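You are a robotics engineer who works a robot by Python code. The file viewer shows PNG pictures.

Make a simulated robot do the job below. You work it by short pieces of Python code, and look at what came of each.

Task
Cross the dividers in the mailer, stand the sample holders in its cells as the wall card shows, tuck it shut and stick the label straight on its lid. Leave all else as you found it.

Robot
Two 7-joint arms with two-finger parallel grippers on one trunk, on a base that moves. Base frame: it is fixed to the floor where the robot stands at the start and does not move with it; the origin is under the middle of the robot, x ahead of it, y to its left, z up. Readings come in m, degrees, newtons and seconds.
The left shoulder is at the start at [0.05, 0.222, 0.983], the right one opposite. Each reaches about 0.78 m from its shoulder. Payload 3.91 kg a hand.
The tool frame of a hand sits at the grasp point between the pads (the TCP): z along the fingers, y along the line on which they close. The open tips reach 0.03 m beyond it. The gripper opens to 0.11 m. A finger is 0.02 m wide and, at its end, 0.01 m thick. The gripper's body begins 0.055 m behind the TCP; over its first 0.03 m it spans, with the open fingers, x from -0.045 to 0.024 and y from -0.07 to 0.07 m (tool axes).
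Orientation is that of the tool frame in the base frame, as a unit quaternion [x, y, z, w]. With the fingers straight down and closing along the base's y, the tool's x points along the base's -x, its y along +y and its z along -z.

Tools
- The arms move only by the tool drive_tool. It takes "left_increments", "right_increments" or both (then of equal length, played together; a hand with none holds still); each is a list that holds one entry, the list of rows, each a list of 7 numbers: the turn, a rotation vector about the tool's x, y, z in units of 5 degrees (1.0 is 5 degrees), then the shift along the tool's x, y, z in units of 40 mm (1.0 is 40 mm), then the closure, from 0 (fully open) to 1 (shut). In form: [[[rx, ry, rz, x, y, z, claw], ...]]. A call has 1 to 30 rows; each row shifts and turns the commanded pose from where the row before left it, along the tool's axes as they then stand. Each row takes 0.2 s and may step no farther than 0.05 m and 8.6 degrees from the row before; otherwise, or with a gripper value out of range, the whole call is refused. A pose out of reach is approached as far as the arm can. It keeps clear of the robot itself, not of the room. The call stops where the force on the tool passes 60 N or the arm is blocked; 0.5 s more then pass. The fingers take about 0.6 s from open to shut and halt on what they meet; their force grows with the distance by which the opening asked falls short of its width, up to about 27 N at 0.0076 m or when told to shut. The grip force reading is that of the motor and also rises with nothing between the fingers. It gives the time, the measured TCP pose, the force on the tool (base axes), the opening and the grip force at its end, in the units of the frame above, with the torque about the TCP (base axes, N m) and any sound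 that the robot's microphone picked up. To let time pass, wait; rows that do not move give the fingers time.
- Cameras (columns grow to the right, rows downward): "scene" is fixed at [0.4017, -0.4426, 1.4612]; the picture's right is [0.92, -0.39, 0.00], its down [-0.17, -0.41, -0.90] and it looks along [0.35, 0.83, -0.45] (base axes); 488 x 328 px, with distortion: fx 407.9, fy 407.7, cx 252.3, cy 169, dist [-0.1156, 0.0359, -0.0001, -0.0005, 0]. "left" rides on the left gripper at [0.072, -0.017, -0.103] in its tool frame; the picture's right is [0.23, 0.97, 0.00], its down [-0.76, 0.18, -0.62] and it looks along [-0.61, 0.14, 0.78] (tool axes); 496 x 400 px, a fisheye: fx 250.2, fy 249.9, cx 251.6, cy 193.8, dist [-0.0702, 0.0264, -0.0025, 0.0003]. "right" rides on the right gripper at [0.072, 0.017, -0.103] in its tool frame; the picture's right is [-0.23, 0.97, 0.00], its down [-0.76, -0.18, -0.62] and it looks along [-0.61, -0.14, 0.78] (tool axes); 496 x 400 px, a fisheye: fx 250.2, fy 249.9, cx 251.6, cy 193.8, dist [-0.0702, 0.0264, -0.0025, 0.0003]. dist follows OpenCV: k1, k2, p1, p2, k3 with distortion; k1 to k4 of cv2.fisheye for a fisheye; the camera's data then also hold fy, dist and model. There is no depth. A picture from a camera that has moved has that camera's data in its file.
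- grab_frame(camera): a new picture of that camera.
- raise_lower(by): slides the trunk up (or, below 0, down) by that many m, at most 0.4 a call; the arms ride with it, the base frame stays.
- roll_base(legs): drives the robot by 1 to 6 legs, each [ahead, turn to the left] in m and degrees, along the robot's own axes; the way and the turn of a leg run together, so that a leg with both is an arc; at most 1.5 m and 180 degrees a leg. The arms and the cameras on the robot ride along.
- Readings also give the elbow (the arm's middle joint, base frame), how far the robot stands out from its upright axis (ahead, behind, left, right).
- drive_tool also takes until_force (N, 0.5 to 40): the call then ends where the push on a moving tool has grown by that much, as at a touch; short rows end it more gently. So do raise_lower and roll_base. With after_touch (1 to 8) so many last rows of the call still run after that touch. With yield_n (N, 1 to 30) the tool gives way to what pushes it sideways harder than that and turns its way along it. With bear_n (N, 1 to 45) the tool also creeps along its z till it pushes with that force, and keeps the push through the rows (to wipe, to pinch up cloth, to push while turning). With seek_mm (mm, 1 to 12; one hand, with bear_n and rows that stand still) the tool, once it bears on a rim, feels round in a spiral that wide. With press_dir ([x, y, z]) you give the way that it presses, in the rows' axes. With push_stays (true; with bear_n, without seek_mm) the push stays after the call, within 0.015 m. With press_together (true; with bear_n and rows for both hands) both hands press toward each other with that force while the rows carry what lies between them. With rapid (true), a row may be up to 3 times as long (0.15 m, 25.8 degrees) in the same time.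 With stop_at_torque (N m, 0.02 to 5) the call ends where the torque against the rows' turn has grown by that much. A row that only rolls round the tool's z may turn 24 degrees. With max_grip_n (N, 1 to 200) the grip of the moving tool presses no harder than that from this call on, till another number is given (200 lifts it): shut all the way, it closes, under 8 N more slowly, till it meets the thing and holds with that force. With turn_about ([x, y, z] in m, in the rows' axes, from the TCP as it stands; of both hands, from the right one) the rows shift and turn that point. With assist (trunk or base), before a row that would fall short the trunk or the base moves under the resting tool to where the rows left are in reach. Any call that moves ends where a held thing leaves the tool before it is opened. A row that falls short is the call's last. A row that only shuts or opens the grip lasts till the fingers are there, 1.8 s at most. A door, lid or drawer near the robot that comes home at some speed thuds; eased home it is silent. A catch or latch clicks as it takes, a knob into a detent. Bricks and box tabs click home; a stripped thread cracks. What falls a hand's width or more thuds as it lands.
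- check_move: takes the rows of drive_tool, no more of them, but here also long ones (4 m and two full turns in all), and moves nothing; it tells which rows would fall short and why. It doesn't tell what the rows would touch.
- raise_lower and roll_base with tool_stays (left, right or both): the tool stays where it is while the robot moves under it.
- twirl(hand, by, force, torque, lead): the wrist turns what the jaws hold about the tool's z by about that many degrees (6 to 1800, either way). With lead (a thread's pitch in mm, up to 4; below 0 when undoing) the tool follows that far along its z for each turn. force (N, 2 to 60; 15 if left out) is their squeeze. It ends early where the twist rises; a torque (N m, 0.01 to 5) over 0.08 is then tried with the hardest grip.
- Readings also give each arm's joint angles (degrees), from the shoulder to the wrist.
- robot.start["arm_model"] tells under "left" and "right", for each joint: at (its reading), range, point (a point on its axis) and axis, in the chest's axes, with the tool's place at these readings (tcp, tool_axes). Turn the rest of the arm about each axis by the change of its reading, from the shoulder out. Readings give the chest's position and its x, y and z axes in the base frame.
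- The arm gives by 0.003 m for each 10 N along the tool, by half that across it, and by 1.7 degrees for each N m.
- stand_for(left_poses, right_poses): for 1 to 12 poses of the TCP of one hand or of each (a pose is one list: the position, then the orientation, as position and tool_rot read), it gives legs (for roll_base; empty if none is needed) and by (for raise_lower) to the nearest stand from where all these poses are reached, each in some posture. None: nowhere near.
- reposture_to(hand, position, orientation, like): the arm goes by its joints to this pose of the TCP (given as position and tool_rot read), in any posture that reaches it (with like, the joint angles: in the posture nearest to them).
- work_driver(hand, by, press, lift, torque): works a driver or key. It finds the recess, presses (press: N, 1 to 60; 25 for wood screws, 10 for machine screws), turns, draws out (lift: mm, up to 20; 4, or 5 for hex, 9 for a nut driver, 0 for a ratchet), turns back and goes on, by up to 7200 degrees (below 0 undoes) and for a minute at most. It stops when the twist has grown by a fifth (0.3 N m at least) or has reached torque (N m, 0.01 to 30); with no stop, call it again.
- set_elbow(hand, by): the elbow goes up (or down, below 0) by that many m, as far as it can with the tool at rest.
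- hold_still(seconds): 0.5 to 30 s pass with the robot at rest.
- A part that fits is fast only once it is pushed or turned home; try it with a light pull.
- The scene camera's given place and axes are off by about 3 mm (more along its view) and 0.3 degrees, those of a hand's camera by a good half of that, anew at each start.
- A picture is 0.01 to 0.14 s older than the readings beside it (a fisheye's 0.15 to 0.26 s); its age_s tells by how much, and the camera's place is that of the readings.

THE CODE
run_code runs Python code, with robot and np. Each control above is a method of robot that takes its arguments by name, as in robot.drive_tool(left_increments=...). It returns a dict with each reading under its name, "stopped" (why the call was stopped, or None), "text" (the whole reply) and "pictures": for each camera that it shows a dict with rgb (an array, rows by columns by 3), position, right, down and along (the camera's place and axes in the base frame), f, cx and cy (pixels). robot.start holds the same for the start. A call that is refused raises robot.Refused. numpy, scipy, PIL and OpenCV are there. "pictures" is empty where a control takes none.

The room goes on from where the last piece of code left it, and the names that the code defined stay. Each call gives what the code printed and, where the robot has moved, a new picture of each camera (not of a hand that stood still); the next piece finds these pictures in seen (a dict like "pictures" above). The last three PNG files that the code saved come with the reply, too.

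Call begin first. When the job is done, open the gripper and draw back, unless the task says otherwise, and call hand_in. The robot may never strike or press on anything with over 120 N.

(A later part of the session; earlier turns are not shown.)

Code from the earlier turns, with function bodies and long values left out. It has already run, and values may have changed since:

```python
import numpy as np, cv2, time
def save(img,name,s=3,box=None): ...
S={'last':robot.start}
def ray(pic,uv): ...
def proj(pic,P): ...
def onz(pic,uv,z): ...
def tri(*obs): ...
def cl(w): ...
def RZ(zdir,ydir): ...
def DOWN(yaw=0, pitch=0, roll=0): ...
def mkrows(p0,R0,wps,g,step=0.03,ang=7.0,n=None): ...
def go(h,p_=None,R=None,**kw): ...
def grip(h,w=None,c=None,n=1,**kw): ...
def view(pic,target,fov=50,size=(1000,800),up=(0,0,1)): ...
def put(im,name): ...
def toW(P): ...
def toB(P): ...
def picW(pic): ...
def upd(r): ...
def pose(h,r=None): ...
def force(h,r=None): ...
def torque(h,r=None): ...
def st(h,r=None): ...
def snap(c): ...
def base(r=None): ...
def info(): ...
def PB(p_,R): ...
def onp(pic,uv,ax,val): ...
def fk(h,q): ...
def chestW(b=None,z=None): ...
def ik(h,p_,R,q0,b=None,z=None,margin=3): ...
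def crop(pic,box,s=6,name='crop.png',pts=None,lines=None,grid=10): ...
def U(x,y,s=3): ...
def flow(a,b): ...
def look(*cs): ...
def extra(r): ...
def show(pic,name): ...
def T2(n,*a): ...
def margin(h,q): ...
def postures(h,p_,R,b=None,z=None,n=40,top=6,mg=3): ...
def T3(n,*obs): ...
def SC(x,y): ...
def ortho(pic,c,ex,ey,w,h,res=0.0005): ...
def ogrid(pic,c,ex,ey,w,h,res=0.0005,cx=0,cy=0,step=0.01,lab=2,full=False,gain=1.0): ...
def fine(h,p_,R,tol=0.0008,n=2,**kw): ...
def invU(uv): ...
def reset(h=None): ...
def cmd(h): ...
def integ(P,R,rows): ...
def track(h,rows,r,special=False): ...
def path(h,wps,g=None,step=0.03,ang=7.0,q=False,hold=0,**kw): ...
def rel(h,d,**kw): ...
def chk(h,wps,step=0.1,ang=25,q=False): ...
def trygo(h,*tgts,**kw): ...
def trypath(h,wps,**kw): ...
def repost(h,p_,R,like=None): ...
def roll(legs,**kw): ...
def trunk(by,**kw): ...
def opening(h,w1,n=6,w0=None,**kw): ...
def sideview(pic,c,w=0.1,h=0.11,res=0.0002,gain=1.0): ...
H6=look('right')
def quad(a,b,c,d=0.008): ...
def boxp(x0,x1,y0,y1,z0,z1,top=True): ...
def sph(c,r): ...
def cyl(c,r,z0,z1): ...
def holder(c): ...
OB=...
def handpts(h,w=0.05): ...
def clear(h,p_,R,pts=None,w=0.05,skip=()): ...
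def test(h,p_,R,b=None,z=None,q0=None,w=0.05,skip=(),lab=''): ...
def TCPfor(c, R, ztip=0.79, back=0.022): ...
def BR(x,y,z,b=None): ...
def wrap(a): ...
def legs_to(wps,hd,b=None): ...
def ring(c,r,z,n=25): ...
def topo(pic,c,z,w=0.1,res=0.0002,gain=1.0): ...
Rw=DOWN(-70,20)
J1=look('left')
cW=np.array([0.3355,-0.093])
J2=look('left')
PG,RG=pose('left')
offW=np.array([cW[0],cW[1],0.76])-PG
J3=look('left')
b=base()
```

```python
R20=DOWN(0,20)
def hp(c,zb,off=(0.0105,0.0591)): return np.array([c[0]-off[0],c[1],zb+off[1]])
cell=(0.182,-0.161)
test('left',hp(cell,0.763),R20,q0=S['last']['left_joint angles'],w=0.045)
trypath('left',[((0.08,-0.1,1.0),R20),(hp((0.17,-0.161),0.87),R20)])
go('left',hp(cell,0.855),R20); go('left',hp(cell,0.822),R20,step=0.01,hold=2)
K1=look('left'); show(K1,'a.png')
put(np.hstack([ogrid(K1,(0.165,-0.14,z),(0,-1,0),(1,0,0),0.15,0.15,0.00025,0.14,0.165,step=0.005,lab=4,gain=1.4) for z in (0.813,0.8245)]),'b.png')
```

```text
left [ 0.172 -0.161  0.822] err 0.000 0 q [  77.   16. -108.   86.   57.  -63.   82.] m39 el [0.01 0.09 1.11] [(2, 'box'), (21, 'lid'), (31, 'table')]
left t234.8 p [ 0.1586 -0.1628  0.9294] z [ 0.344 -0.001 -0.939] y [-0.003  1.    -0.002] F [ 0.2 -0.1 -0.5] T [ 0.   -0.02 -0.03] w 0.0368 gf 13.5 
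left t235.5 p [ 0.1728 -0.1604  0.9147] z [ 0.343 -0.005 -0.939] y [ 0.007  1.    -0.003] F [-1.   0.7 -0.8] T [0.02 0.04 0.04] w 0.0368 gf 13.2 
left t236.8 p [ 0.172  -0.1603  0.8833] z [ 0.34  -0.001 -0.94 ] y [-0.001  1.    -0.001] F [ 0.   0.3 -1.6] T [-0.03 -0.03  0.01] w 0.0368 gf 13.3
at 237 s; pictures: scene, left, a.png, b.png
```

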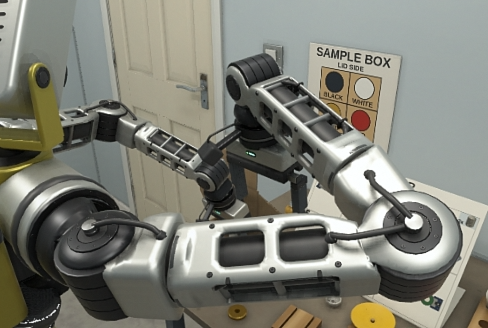

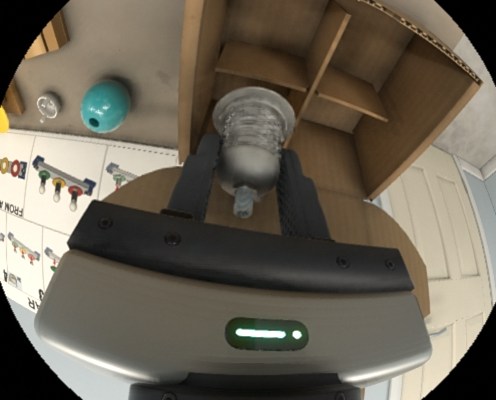

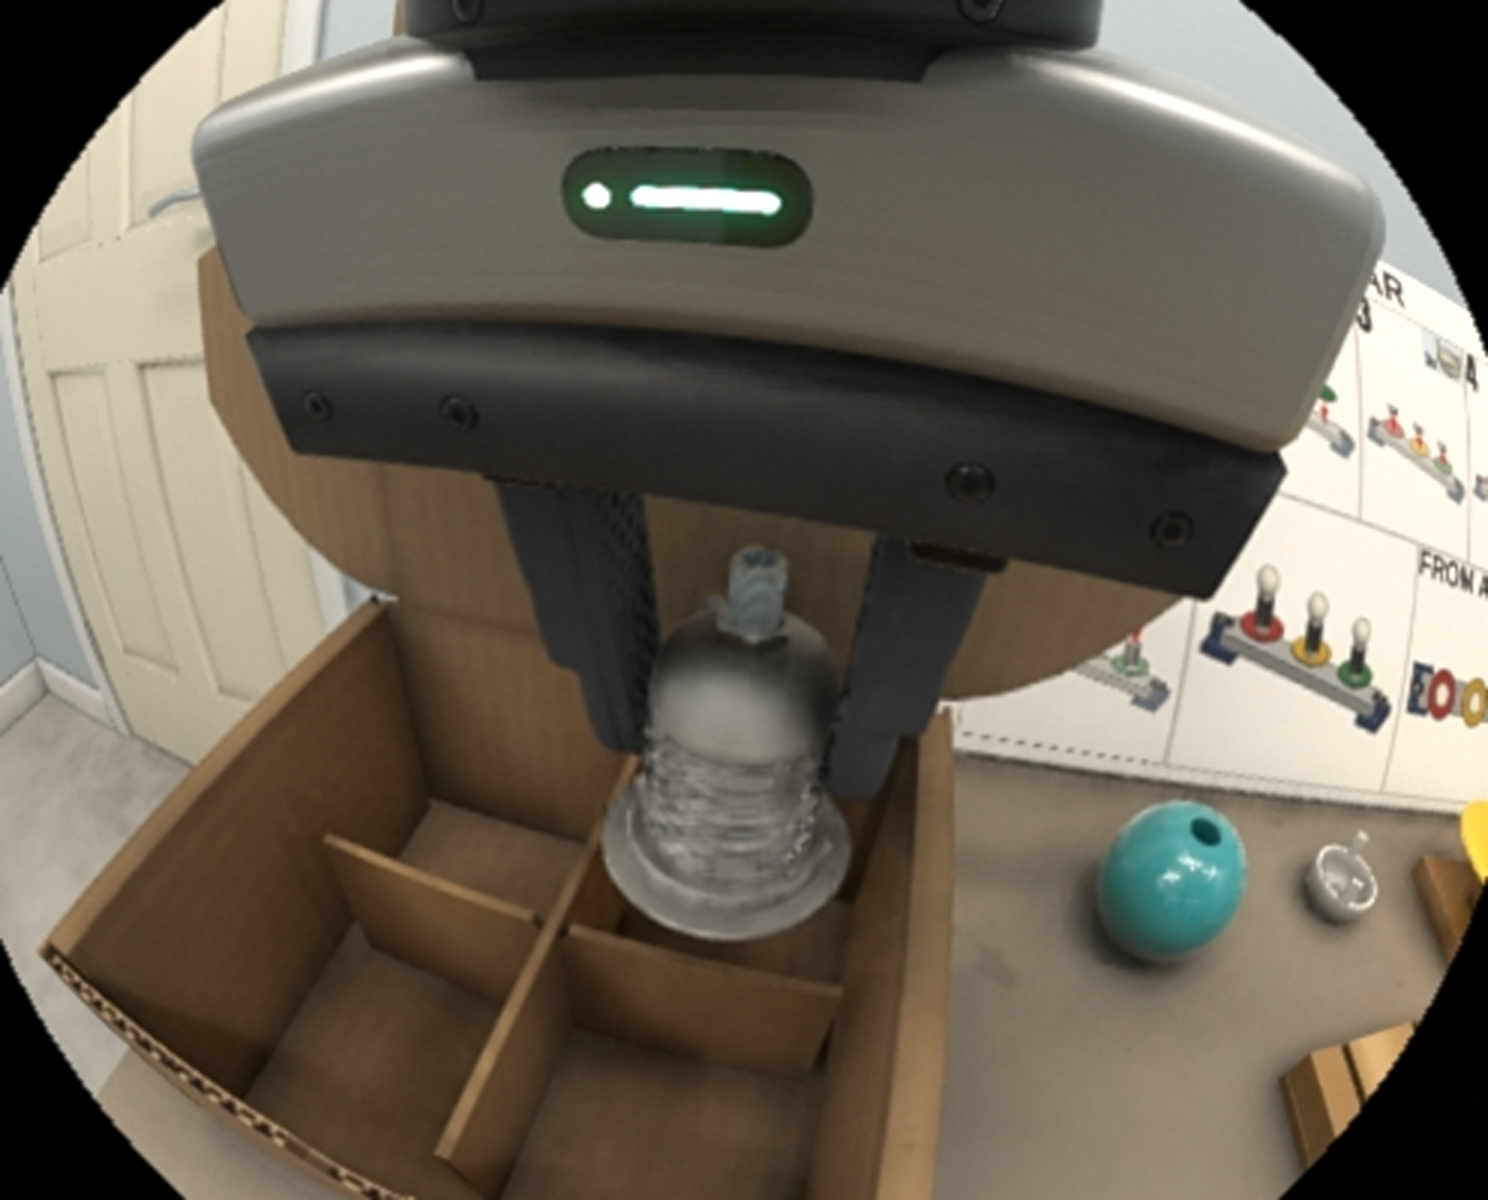

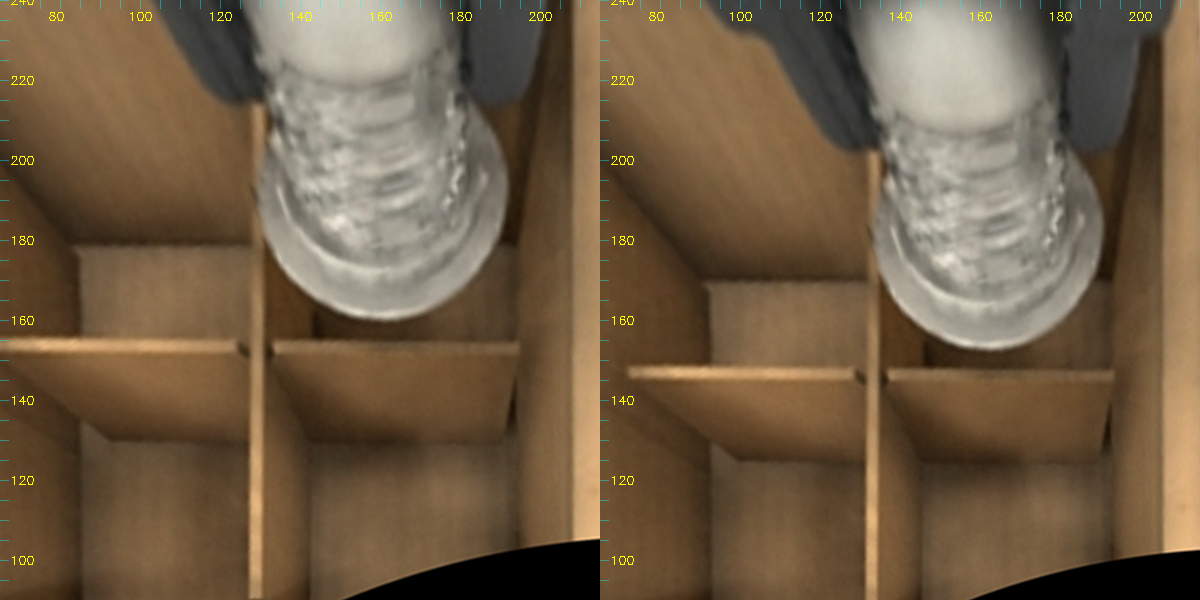

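```python
def rep(pic,P,z): return onz(pic,proj(pic,P),z)
print('cam',K1['position'],'backwall',rep(K1,(0.179,-0.11,0.813),0.763),'d1 foot front face',rep(K1,(0.130,-0.11,0.813),0.763),'left wall',rep(K1,(0.17,-0.085,0.813),0.763), 'd2 foot right face',rep(K1,(0.12,-0.1425,0.813),0.763))
print('d1 top tri',tri((K1,U(328,840)),(H6,U(503,869))),tri((K1,U(838,992)),(H6,U(941,781))))
rel('left',(0.003,-0.001,-0.006),step=0.003,hold=2)
K1=look('left'); P,R=pose('left')
put(np.hstack([ogrid(K1,(0.165,-0.14,z),(0,-1,0),(1,0,0),0.15,0.15,0.00025,0.14,0.165,step=0.005,lab=4,gain=1.4) for z in (0.813,0.763)]),'b.png')
```

```text
cam [ 0.0684 -0.1777  0.9548] backwall [ 0.218  -0.0861  0.763 ] d1 foot front face [ 0.1517 -0.0861  0.763 ] left wall [ 0.2058 -0.0523  0.763 ] d2 foot right face [ 0.1382 -0.1301  0.763 ]
d1 top tri (array([ 0.1554, -0.0595,  0.8066]), [1.5, 1.5]) (array([ 0.1493, -0.1932,  0.8168]), [1.1, 1.1])
left t238.5 p [ 0.1748 -0.1614  0.8755] z [ 0.34   0.001 -0.94 ] y [-0.002  1.     0.001] F [-0.3  0.7 -0.3] T [ 0.02 -0.01 -0.05] w 0.0368 gf 13.7
at 239 s; pictures: scene, left, b.png
```

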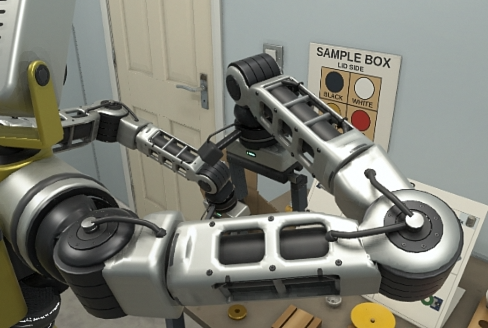

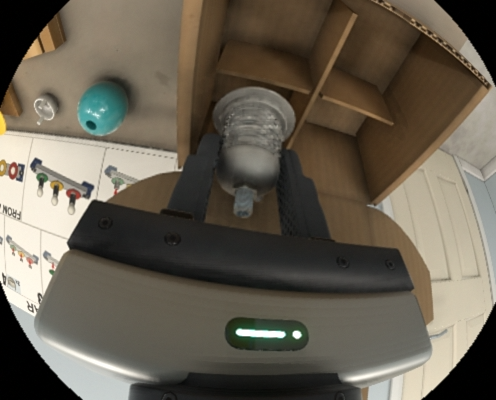

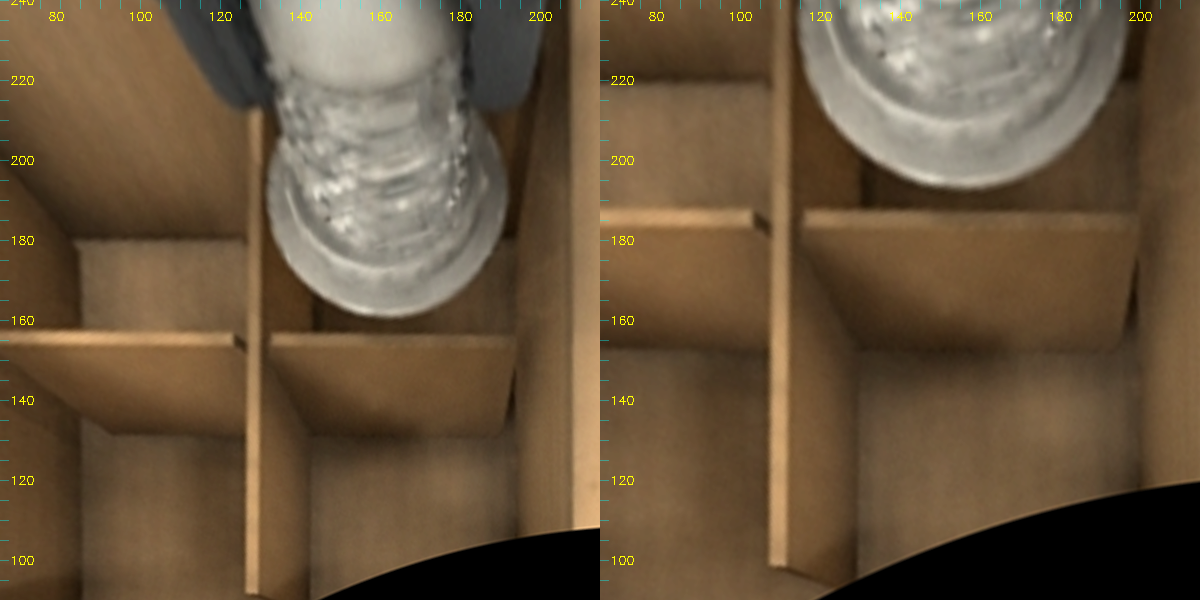

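```python
rel('left',(0.0007,0,-0.002),step=0.002,q=True)
r=rel('left',(0,0,-0.056),step=0.002,until_force=2.0)
K2=look('left'); show(K2,'a.png')
```

```text
>> stopped in row 28 (left hand): the force on the tool changed by as much as was asked; the commanded pose now lies on the row's line, as far along as the tool got
left t245.9 p [ 0.1778 -0.162   0.8211] z [ 0.342 -0.001 -0.94 ] y [-0.003  1.    -0.002] F [-0.1 -0.6 -0.4] T [-0.02  0.03  0.  ] w 0.0368 gf 12.9 STOP:stopped in row 28 (left hand): the force on the tool changed by as much as was asked; the commanded pose now lies on the row's line, as far along as the tool got
at 246 s; pictures: scene, left, a.png
```

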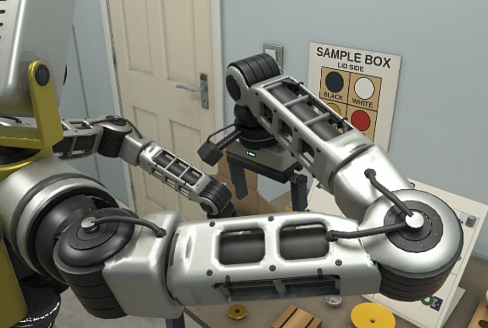

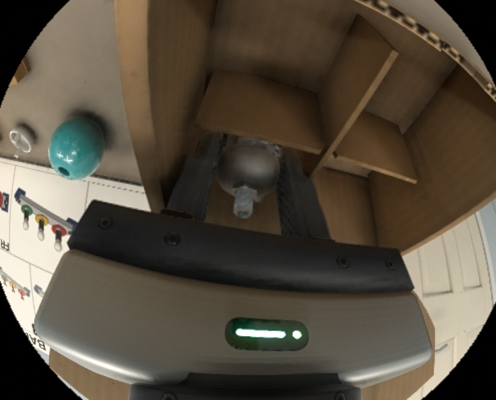

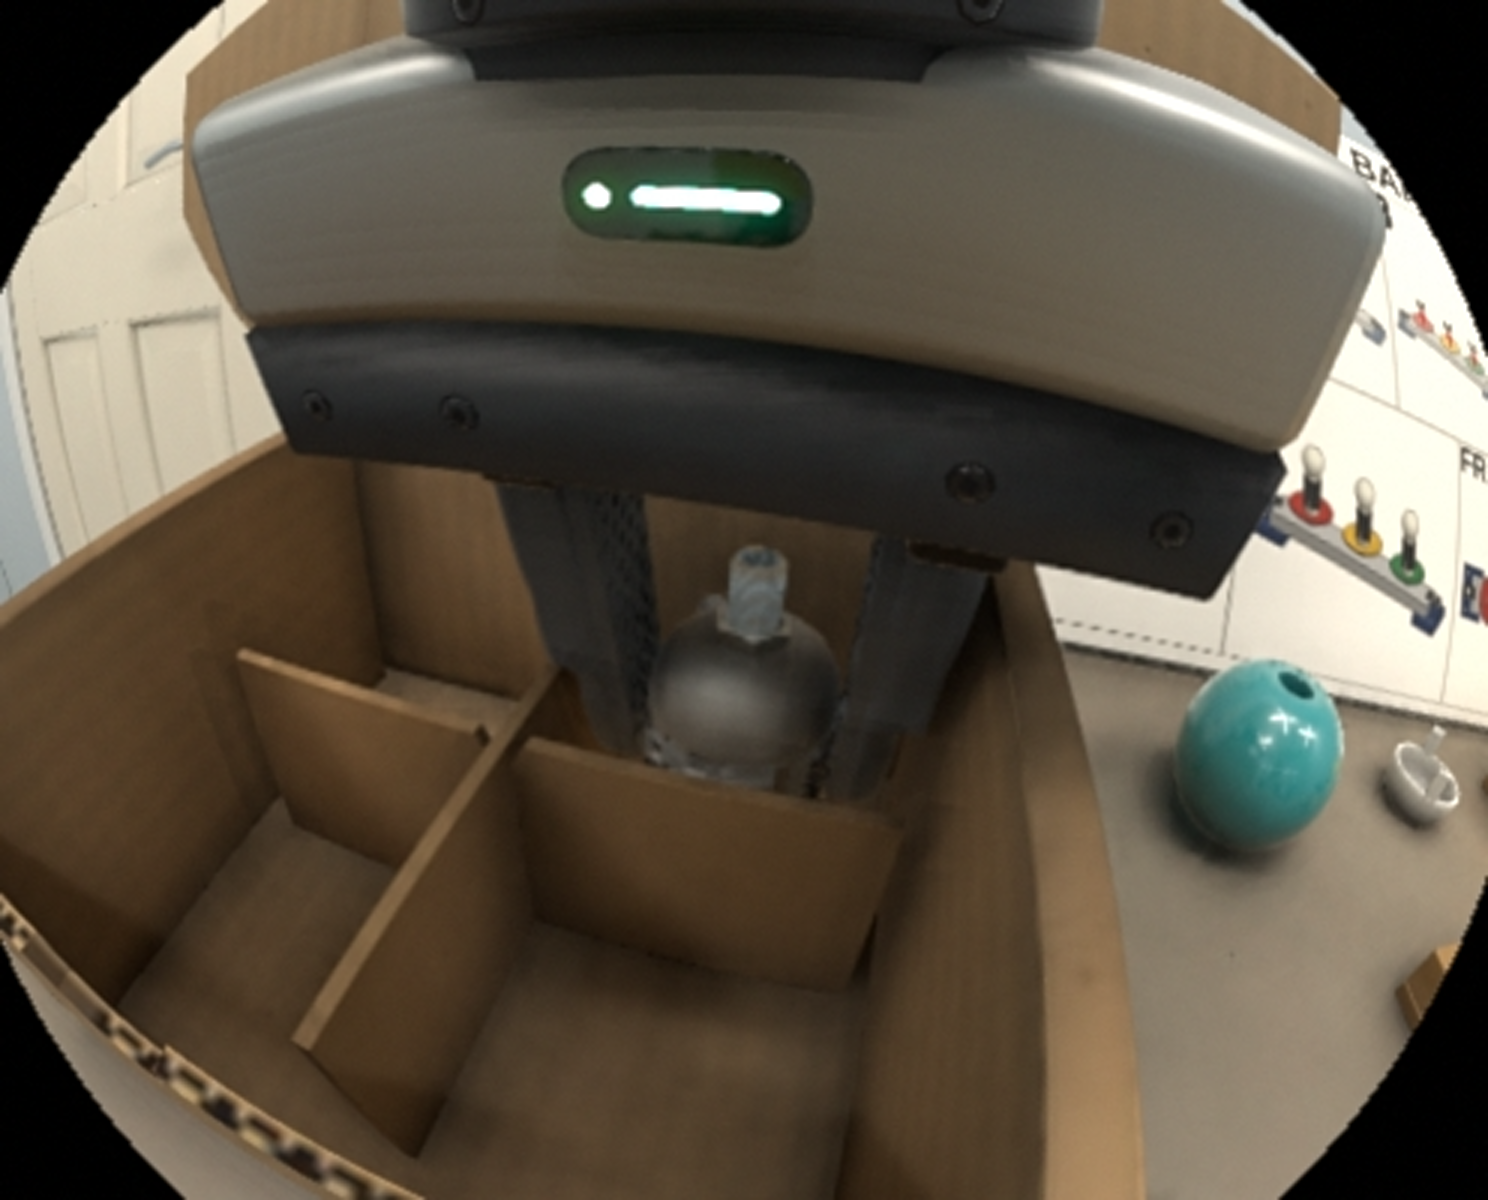

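```python
opening('left',0.0435,n=1)
upd(robot.hold_still(seconds=0.5)); st('left')
rel('left',(-0.002,0,0.05),step=0.008)
go('left',(0.13,-0.127,0.92),DOWN(0,0),g=cl(0.09))
K3=look('left'); show(K3,'a.png')
trypath('left',[((0.08,-0.1,1.02),R20),(BR(0.36,0.2,1.17),R20)])
```

```text
left t247.7 p [ 0.1774 -0.1622  0.8211] z [ 0.342 -0.001 -0.94 ] y [-0.003  1.    -0.002] F [ 0.2 -0.2  0.5] T [0.02 0.04 0.03] w 0.0428 gf 0.2 
left t248.2 p [ 0.1774 -0.1622  0.8211] z [ 0.342 -0.001 -0.94 ] y [-0.003  1.    -0.002] F [0.7 0.4 1.1] T [-0.01  0.    0.  ] w 0.043 gf 0.1 
left t250.1 p [ 0.1746 -0.1615  0.8708] z [ 0.342 -0.001 -0.94 ] y [-0.003  1.    -0.002] F [-0.5  0.   1. ] T [ 0.    0.03 -0.04] w 0.043 gf 0.2 
left t251.2 p [ 0.1285 -0.128   0.9205] z [ 0.  0. -1.] y [0.007 1.    0.   ] F [ 0.1 -0.  -0.5] T [-0.02  0.04 -0.01] w 0.0904 gf 0.0 
left t254.3 p [ 0.0369 -0.001   1.1715] z [ 0.344  0.005 -0.939] y [0.005 1.    0.008] F [1.  0.  0.3] T [ 0.02 -0.02  0.01] w 0.0904 gf 0.0
at 254 s; pictures: scene, left, a.png
```

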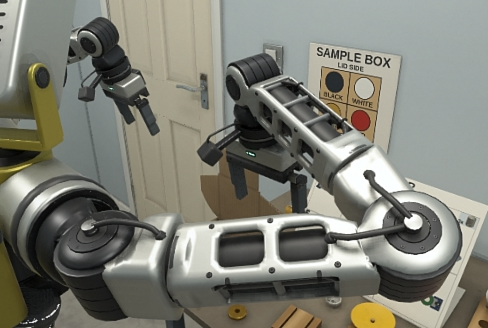

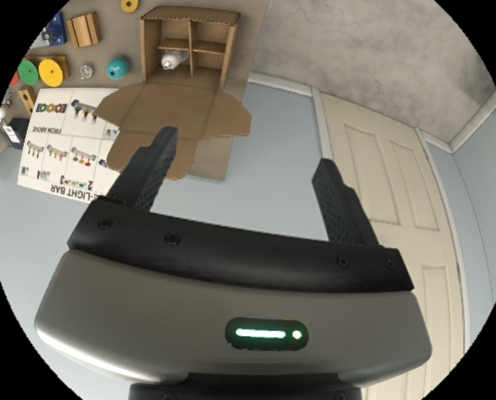

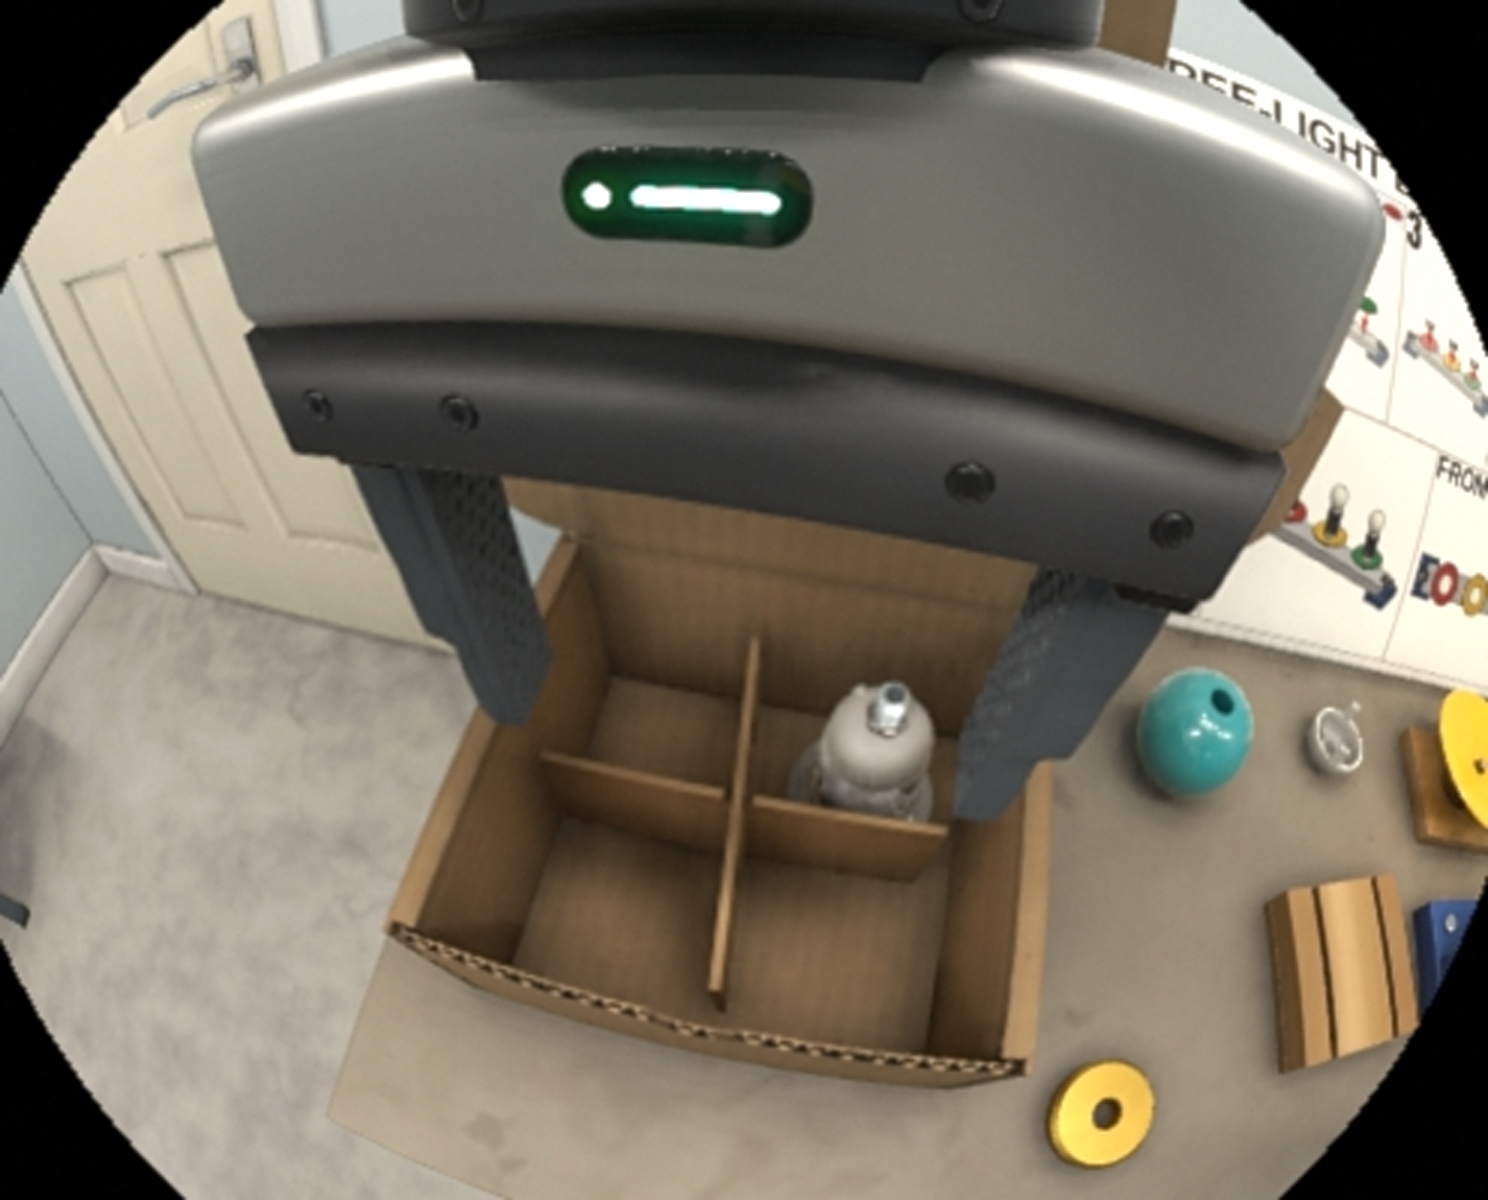

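```python
roll(legs_to([(-0.33,0.33),(-0.03,0.33)],-66))
cG=np.array([0.435,-0.132]); Rg=DOWN(-65,20)
test('left',TCPfor(cG,Rg),Rg,w=0.06,skip=('gold',))
trypath('left',[((0.38,0.0,1.0),Rg),(TCPfor(cG,Rg)+[0,0.0,0.075],Rg)],g=cl(0.065))
J1=look('left'); show(J1,'a.png')
put(np.hstack([topo(J1,cG,0.7625),topo(J1,cG,0.831)]),'b.png')
```

```text
base [ -0.029    0.3326 -64.2   ]
 left [ 0.432 -0.125  0.819] err 0.000 0 q [ 73.  28. -97.  59.  71. -53.  39.] m50 el [0.42 0.2  1.1 ] [(27, 'table'), (77, 'card'), (141, 'lid')]
left t272.7 p [ 0.4335 -0.1241  0.892 ] z [ 0.146 -0.307 -0.94 ] y [0.906 0.424 0.002] F [ 0.2 -0.2  0.4] T [ 0.    0.01 -0.03] w 0.0653 gf 0.0
at 273 s; pictures: scene, right, left, a.png, b.png
```

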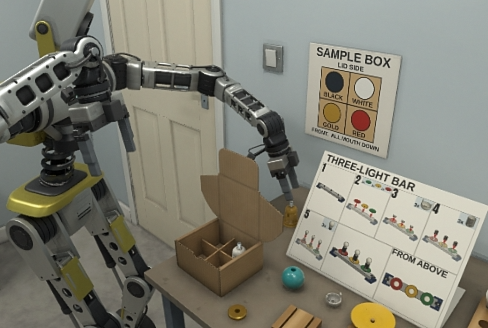

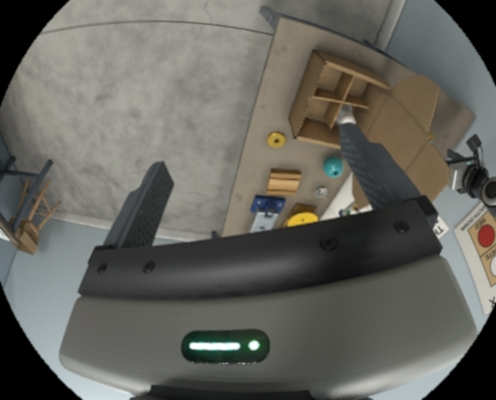

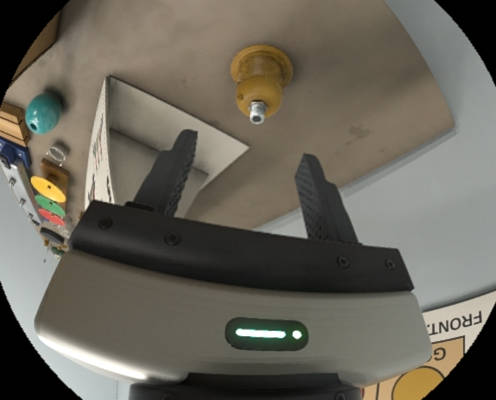

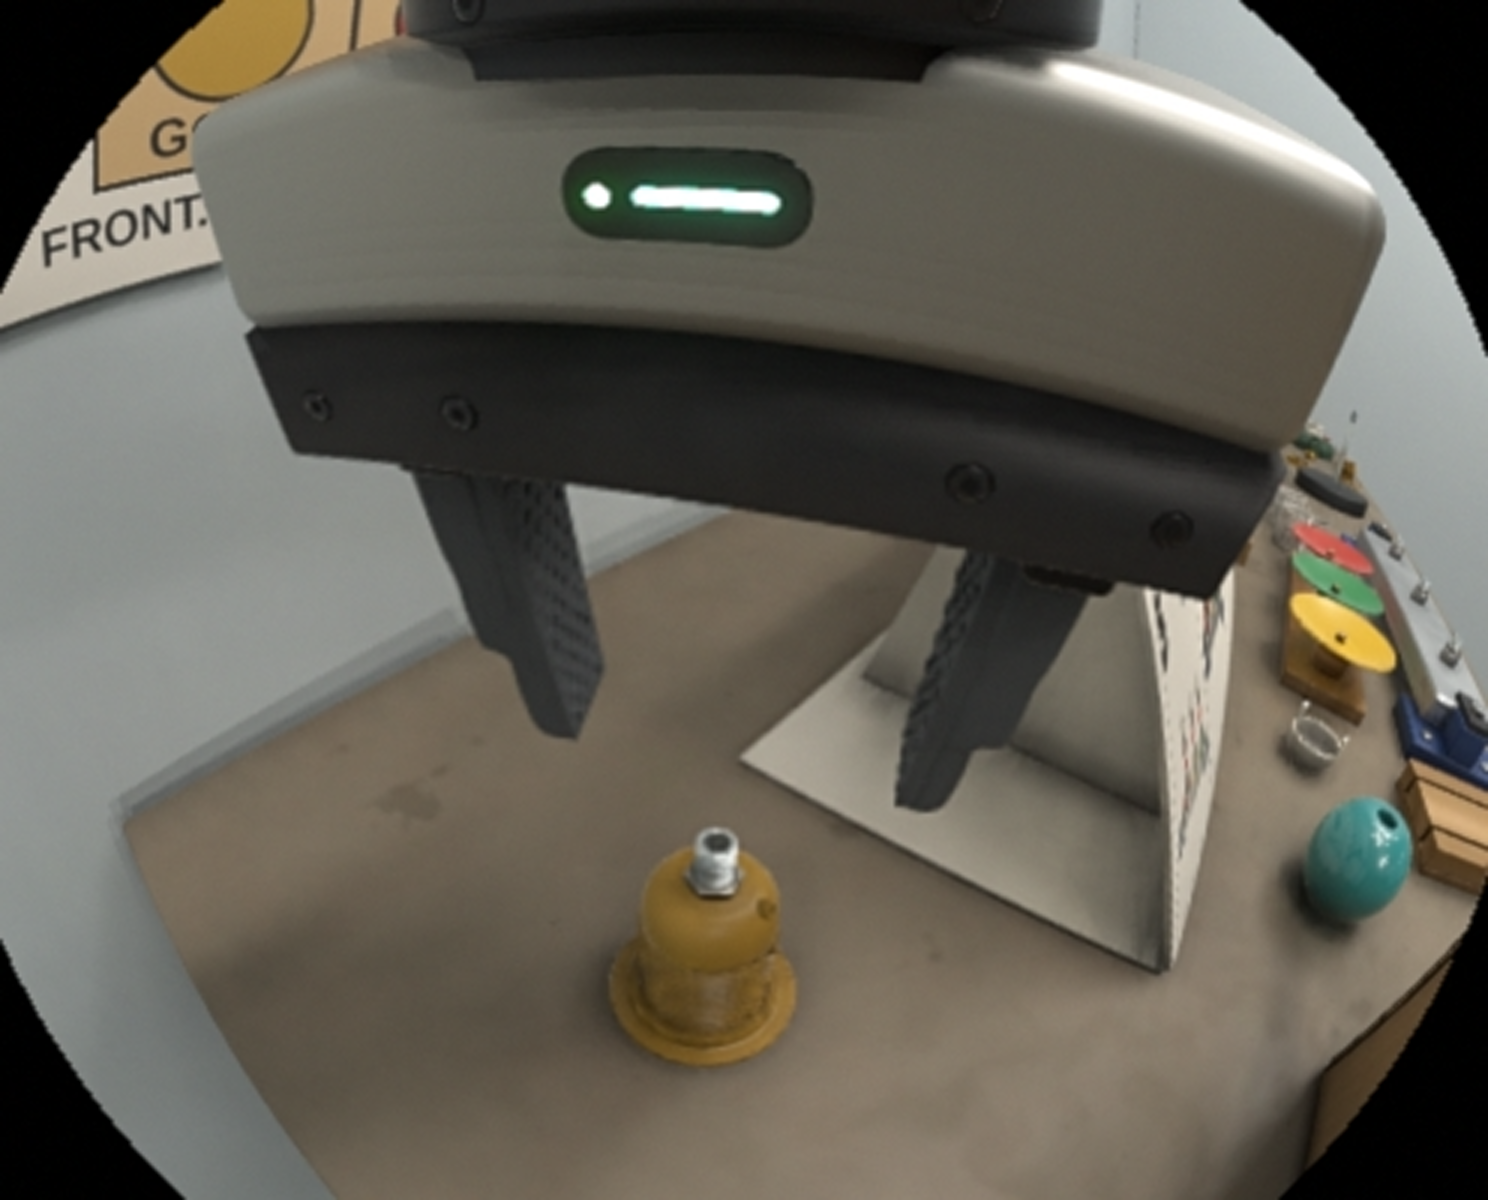

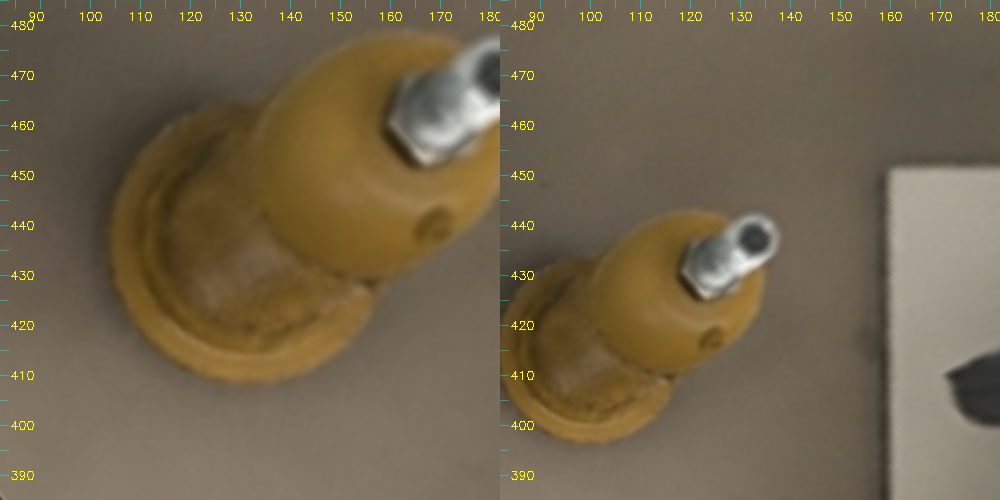

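```python
cG=np.array([0.437,-0.1325])
go('left',TCPfor(cG,Rg),Rg,step=0.012,hold=2,g=cl(0.06))
grip('left',c=1.0,max_grip_n=15); upd(robot.hold_still(seconds=0.5)); st('left')
rel('left',(0,0,0.05),step=0.01,hold=3)
J3=look('left'); show(J3,'b.png'); st('left')
```

```text
left t275.0 p [ 0.4354 -0.1245  0.8188] z [ 0.147 -0.309 -0.94 ] y [0.905 0.426 0.002] F [-0.2  0.2 -0.1] T [-0.04 -0.01  0.  ] w 0.0605 gf 0.1 
left t276.6 p [ 0.4353 -0.1246  0.8188] z [ 0.147 -0.309 -0.94 ] y [0.905 0.426 0.002] F [-0.2  1.1 -0.3] T [-0.01  0.02  0.02] w 0.0367 gf 13.3 
left t277.1 p [ 0.4353 -0.1246  0.8188] z [ 0.147 -0.309 -0.94 ] y [0.905 0.426 0.002] F [-1.1 -0.5  0.3] T [-0.01  0.   -0.01] w 0.0366 gf 13.5 
left t278.8 p [ 0.4352 -0.1258  0.8698] z [ 0.147 -0.309 -0.94 ] y [0.905 0.426 0.002] F [ 0.3 -0.3 -1.4] T [ 0.02 -0.04 -0.01] w 0.0366 gf 13.2 
left t279.3 p [ 0.4351 -0.1259  0.8694] z [ 0.147 -0.309 -0.94 ] y [0.905 0.426 0.002] F [ 0.9 -0.  -0.8] T [ 0.04 -0.04  0.  ] w 0.0366 gf 13.2
at 279 s; pictures: scene, left, b.png
```

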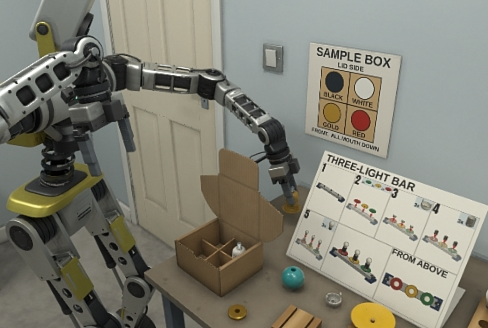

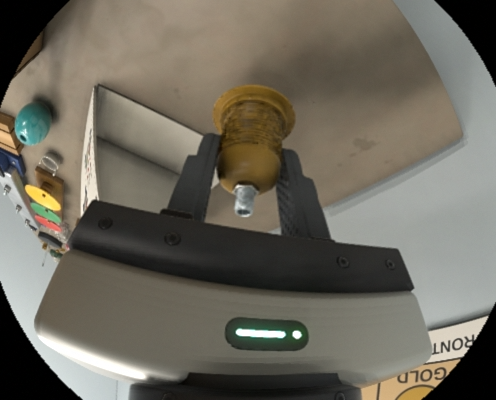

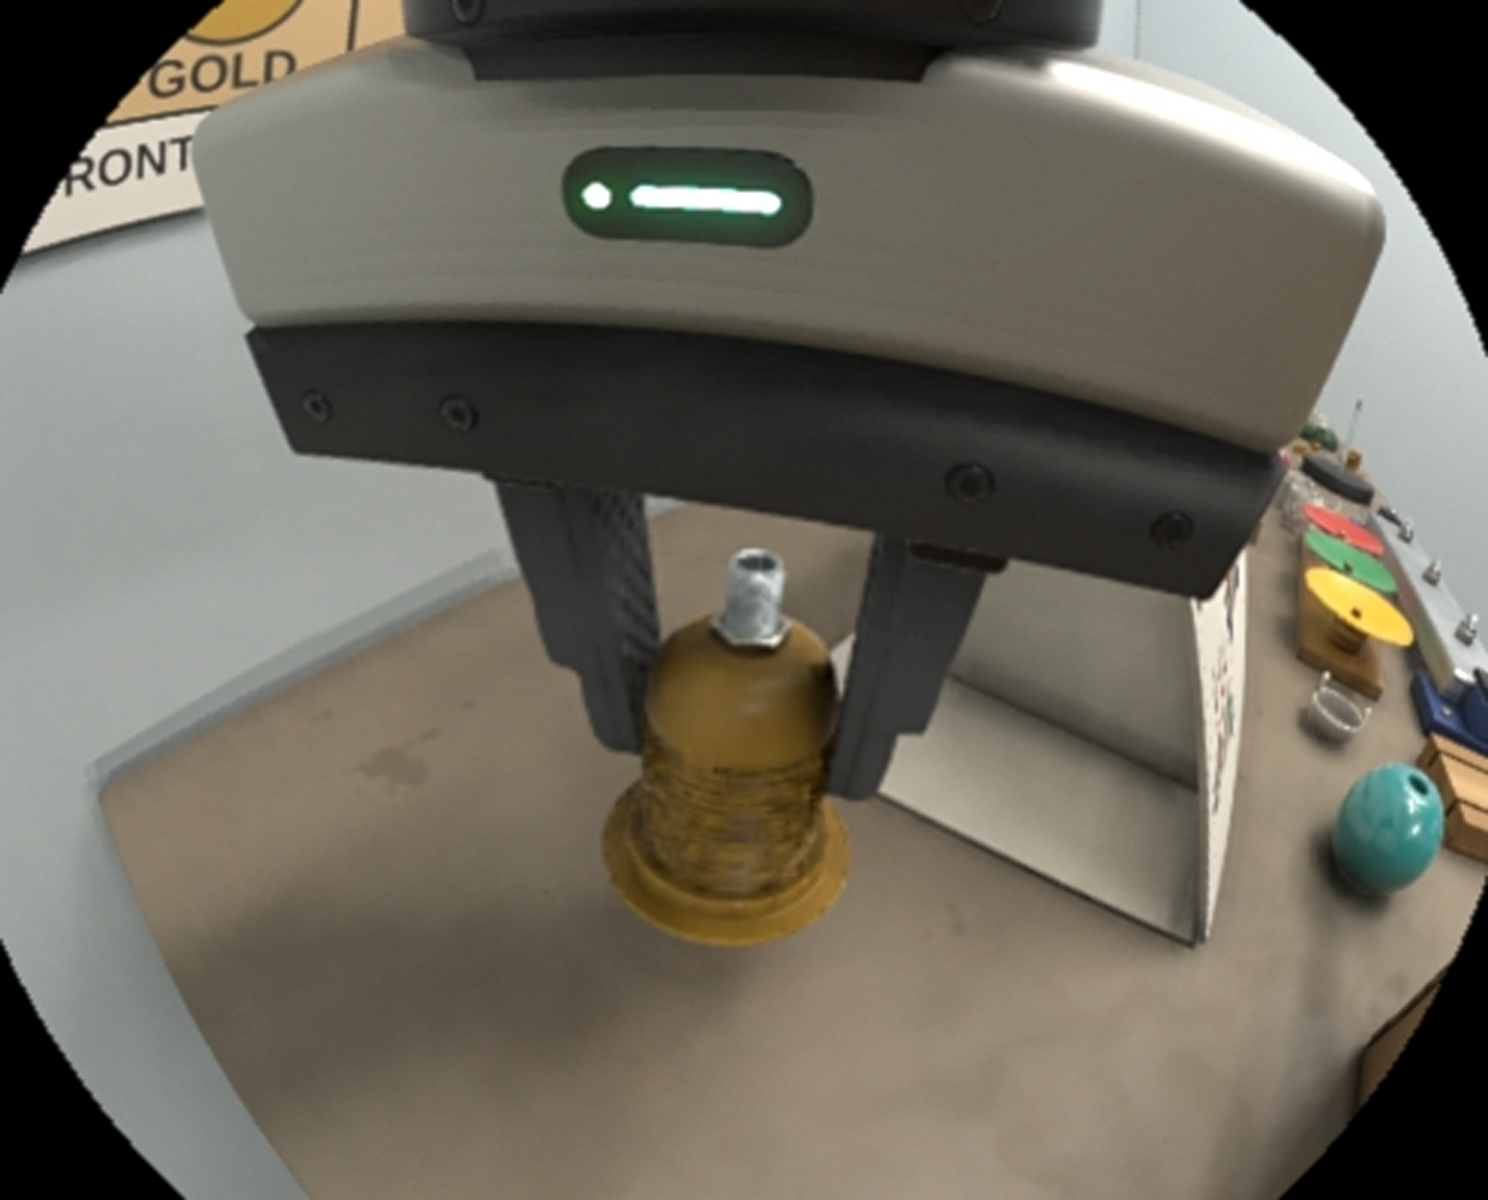

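```python
del OB['gold']
b=base()
trypath('left',[((0.38,-0.03,1.0),Rg),(BR(0.36,0.2,1.17),DOWN(b[2],20))])
roll(legs_to([(-0.34,0.34,-1),(-0.34,-0.2)],0))
cell=(0.118,-0.095)
trypath('left',[((0.08,-0.08,1.0),R20),(hp(cell,0.87),R20)])
go('left',hp(cell,0.852),R20,hold=2)
K1=look('left'); show(K1,'a.png'); P,R=pose('left'); st('left')
put(np.hstack([ogrid(K1,(0.13,-0.11,z),(0,-1,0),(1,0,0),0.15,0.15,0.00025,0.11,0.13,step=0.005,lab=4,gain=1.4) for z in (0.813,P[2]-0.058)]),'b.png')
```

```text
left t282.6 p [0.3073 0.0962 1.1701] z [ 0.149 -0.311 -0.939] y [ 0.902  0.433 -0.   ] F [ 0.1 -0.5 -0.1] T [0.01 0.01 0.03] w 0.0366 gf 13.4 
base [-0.3319 -0.1984 -0.8   ]
left t300.2 p [ 0.1055 -0.0967  0.9296] z [ 0.343  0.003 -0.939] y [0.006 1.    0.006] F [-0.2  0.3  0.5] T [-0.01 -0.01  0.03] w 0.0366 gf 12.9 
left t300.9 p [ 0.1072 -0.0949  0.9128] z [ 0.341  0.002 -0.94 ] y [0.004 1.    0.004] F [-0.3 -0.4  0.3] T [0.03 0.04 0.  ] w 0.0366 gf 12.9 
left t301.4 p [ 0.1073 -0.0949  0.9132] z [ 0.341  0.002 -0.94 ] y [0.004 1.    0.004] F [ 0.6  0.1 -0.3] T [-0.04 -0.02  0.01] w 0.0366 gf 13.4
at 301 s; pictures: scene, right, left, a.png, b.png
```

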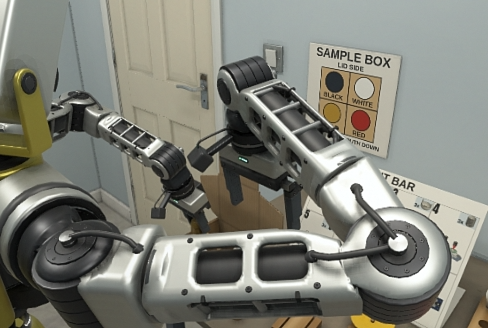

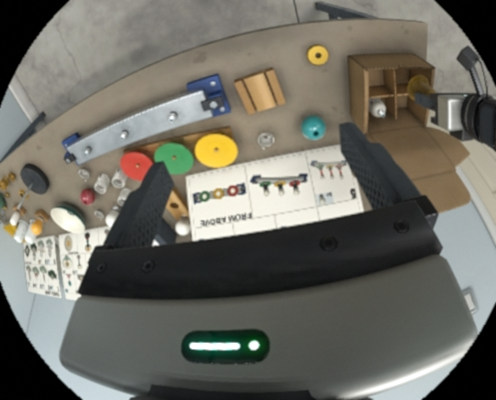

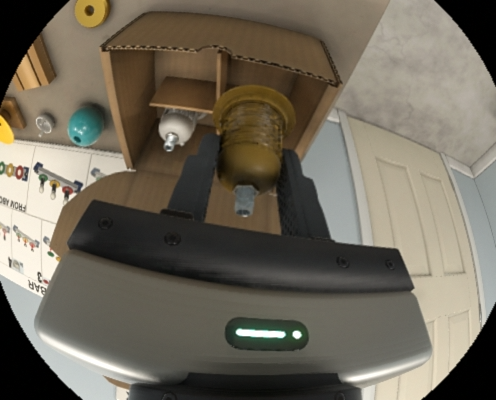

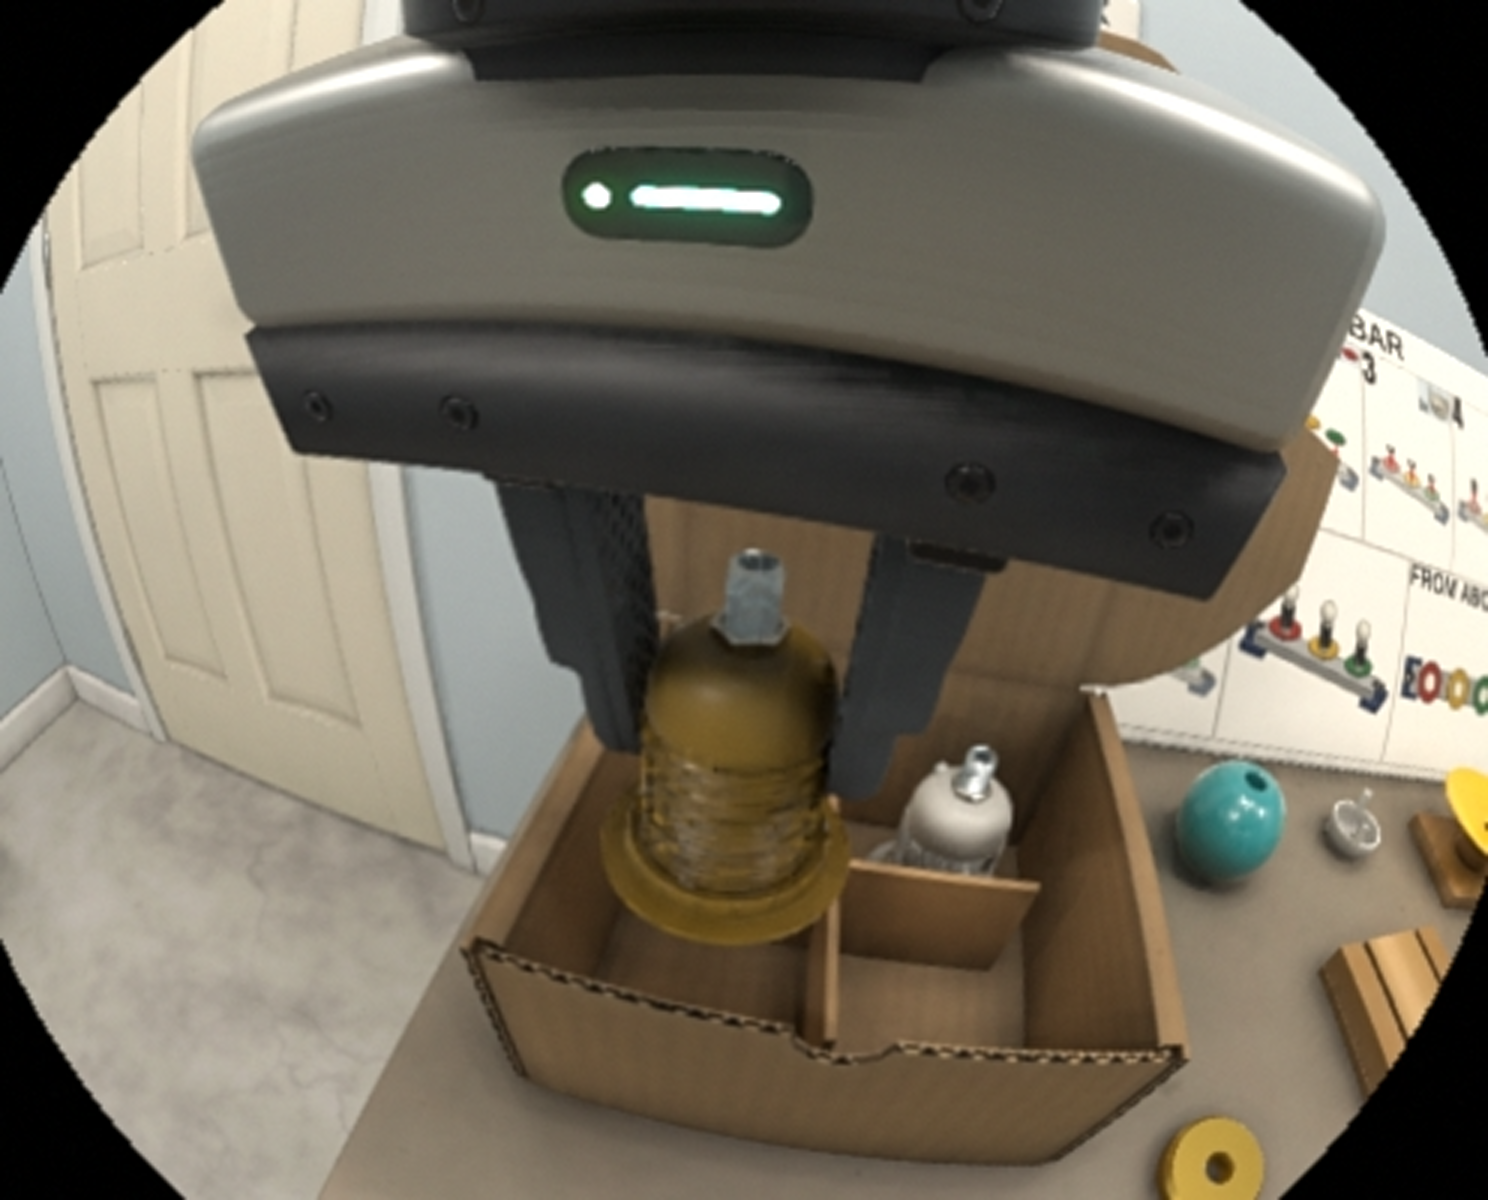

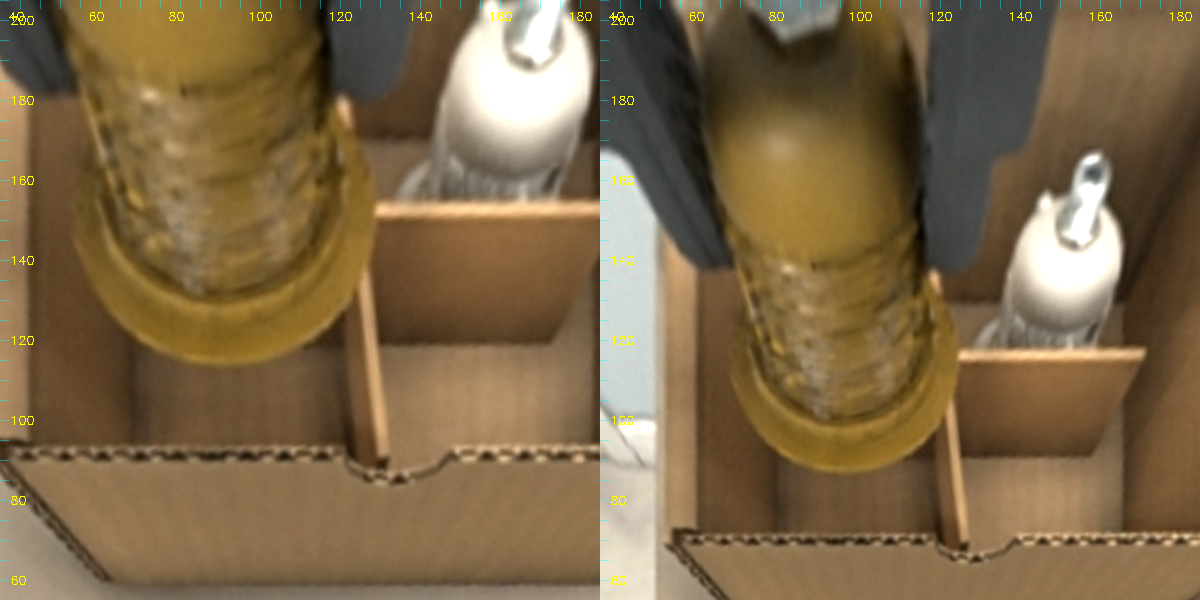

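```python
put(np.hstack([ogrid(K,(0.148,-0.127,0.813),(0,-1,0),(1,0,0),0.16,0.16,0.00027,0.127,0.148,step=0.005,lab=4,gain=1.4) for K in (K2,K3)]),'b.png')
K4=snap('right'); put(ogrid(K4,(0.148,-0.127,0.813),(0,-1,0),(1,0,0),0.16,0.16,0.00027,0.127,0.148,step=0.005,lab=4,gain=1.4),'a.png')
```

```text
at 301 s; pictures: b.png, a.png
```

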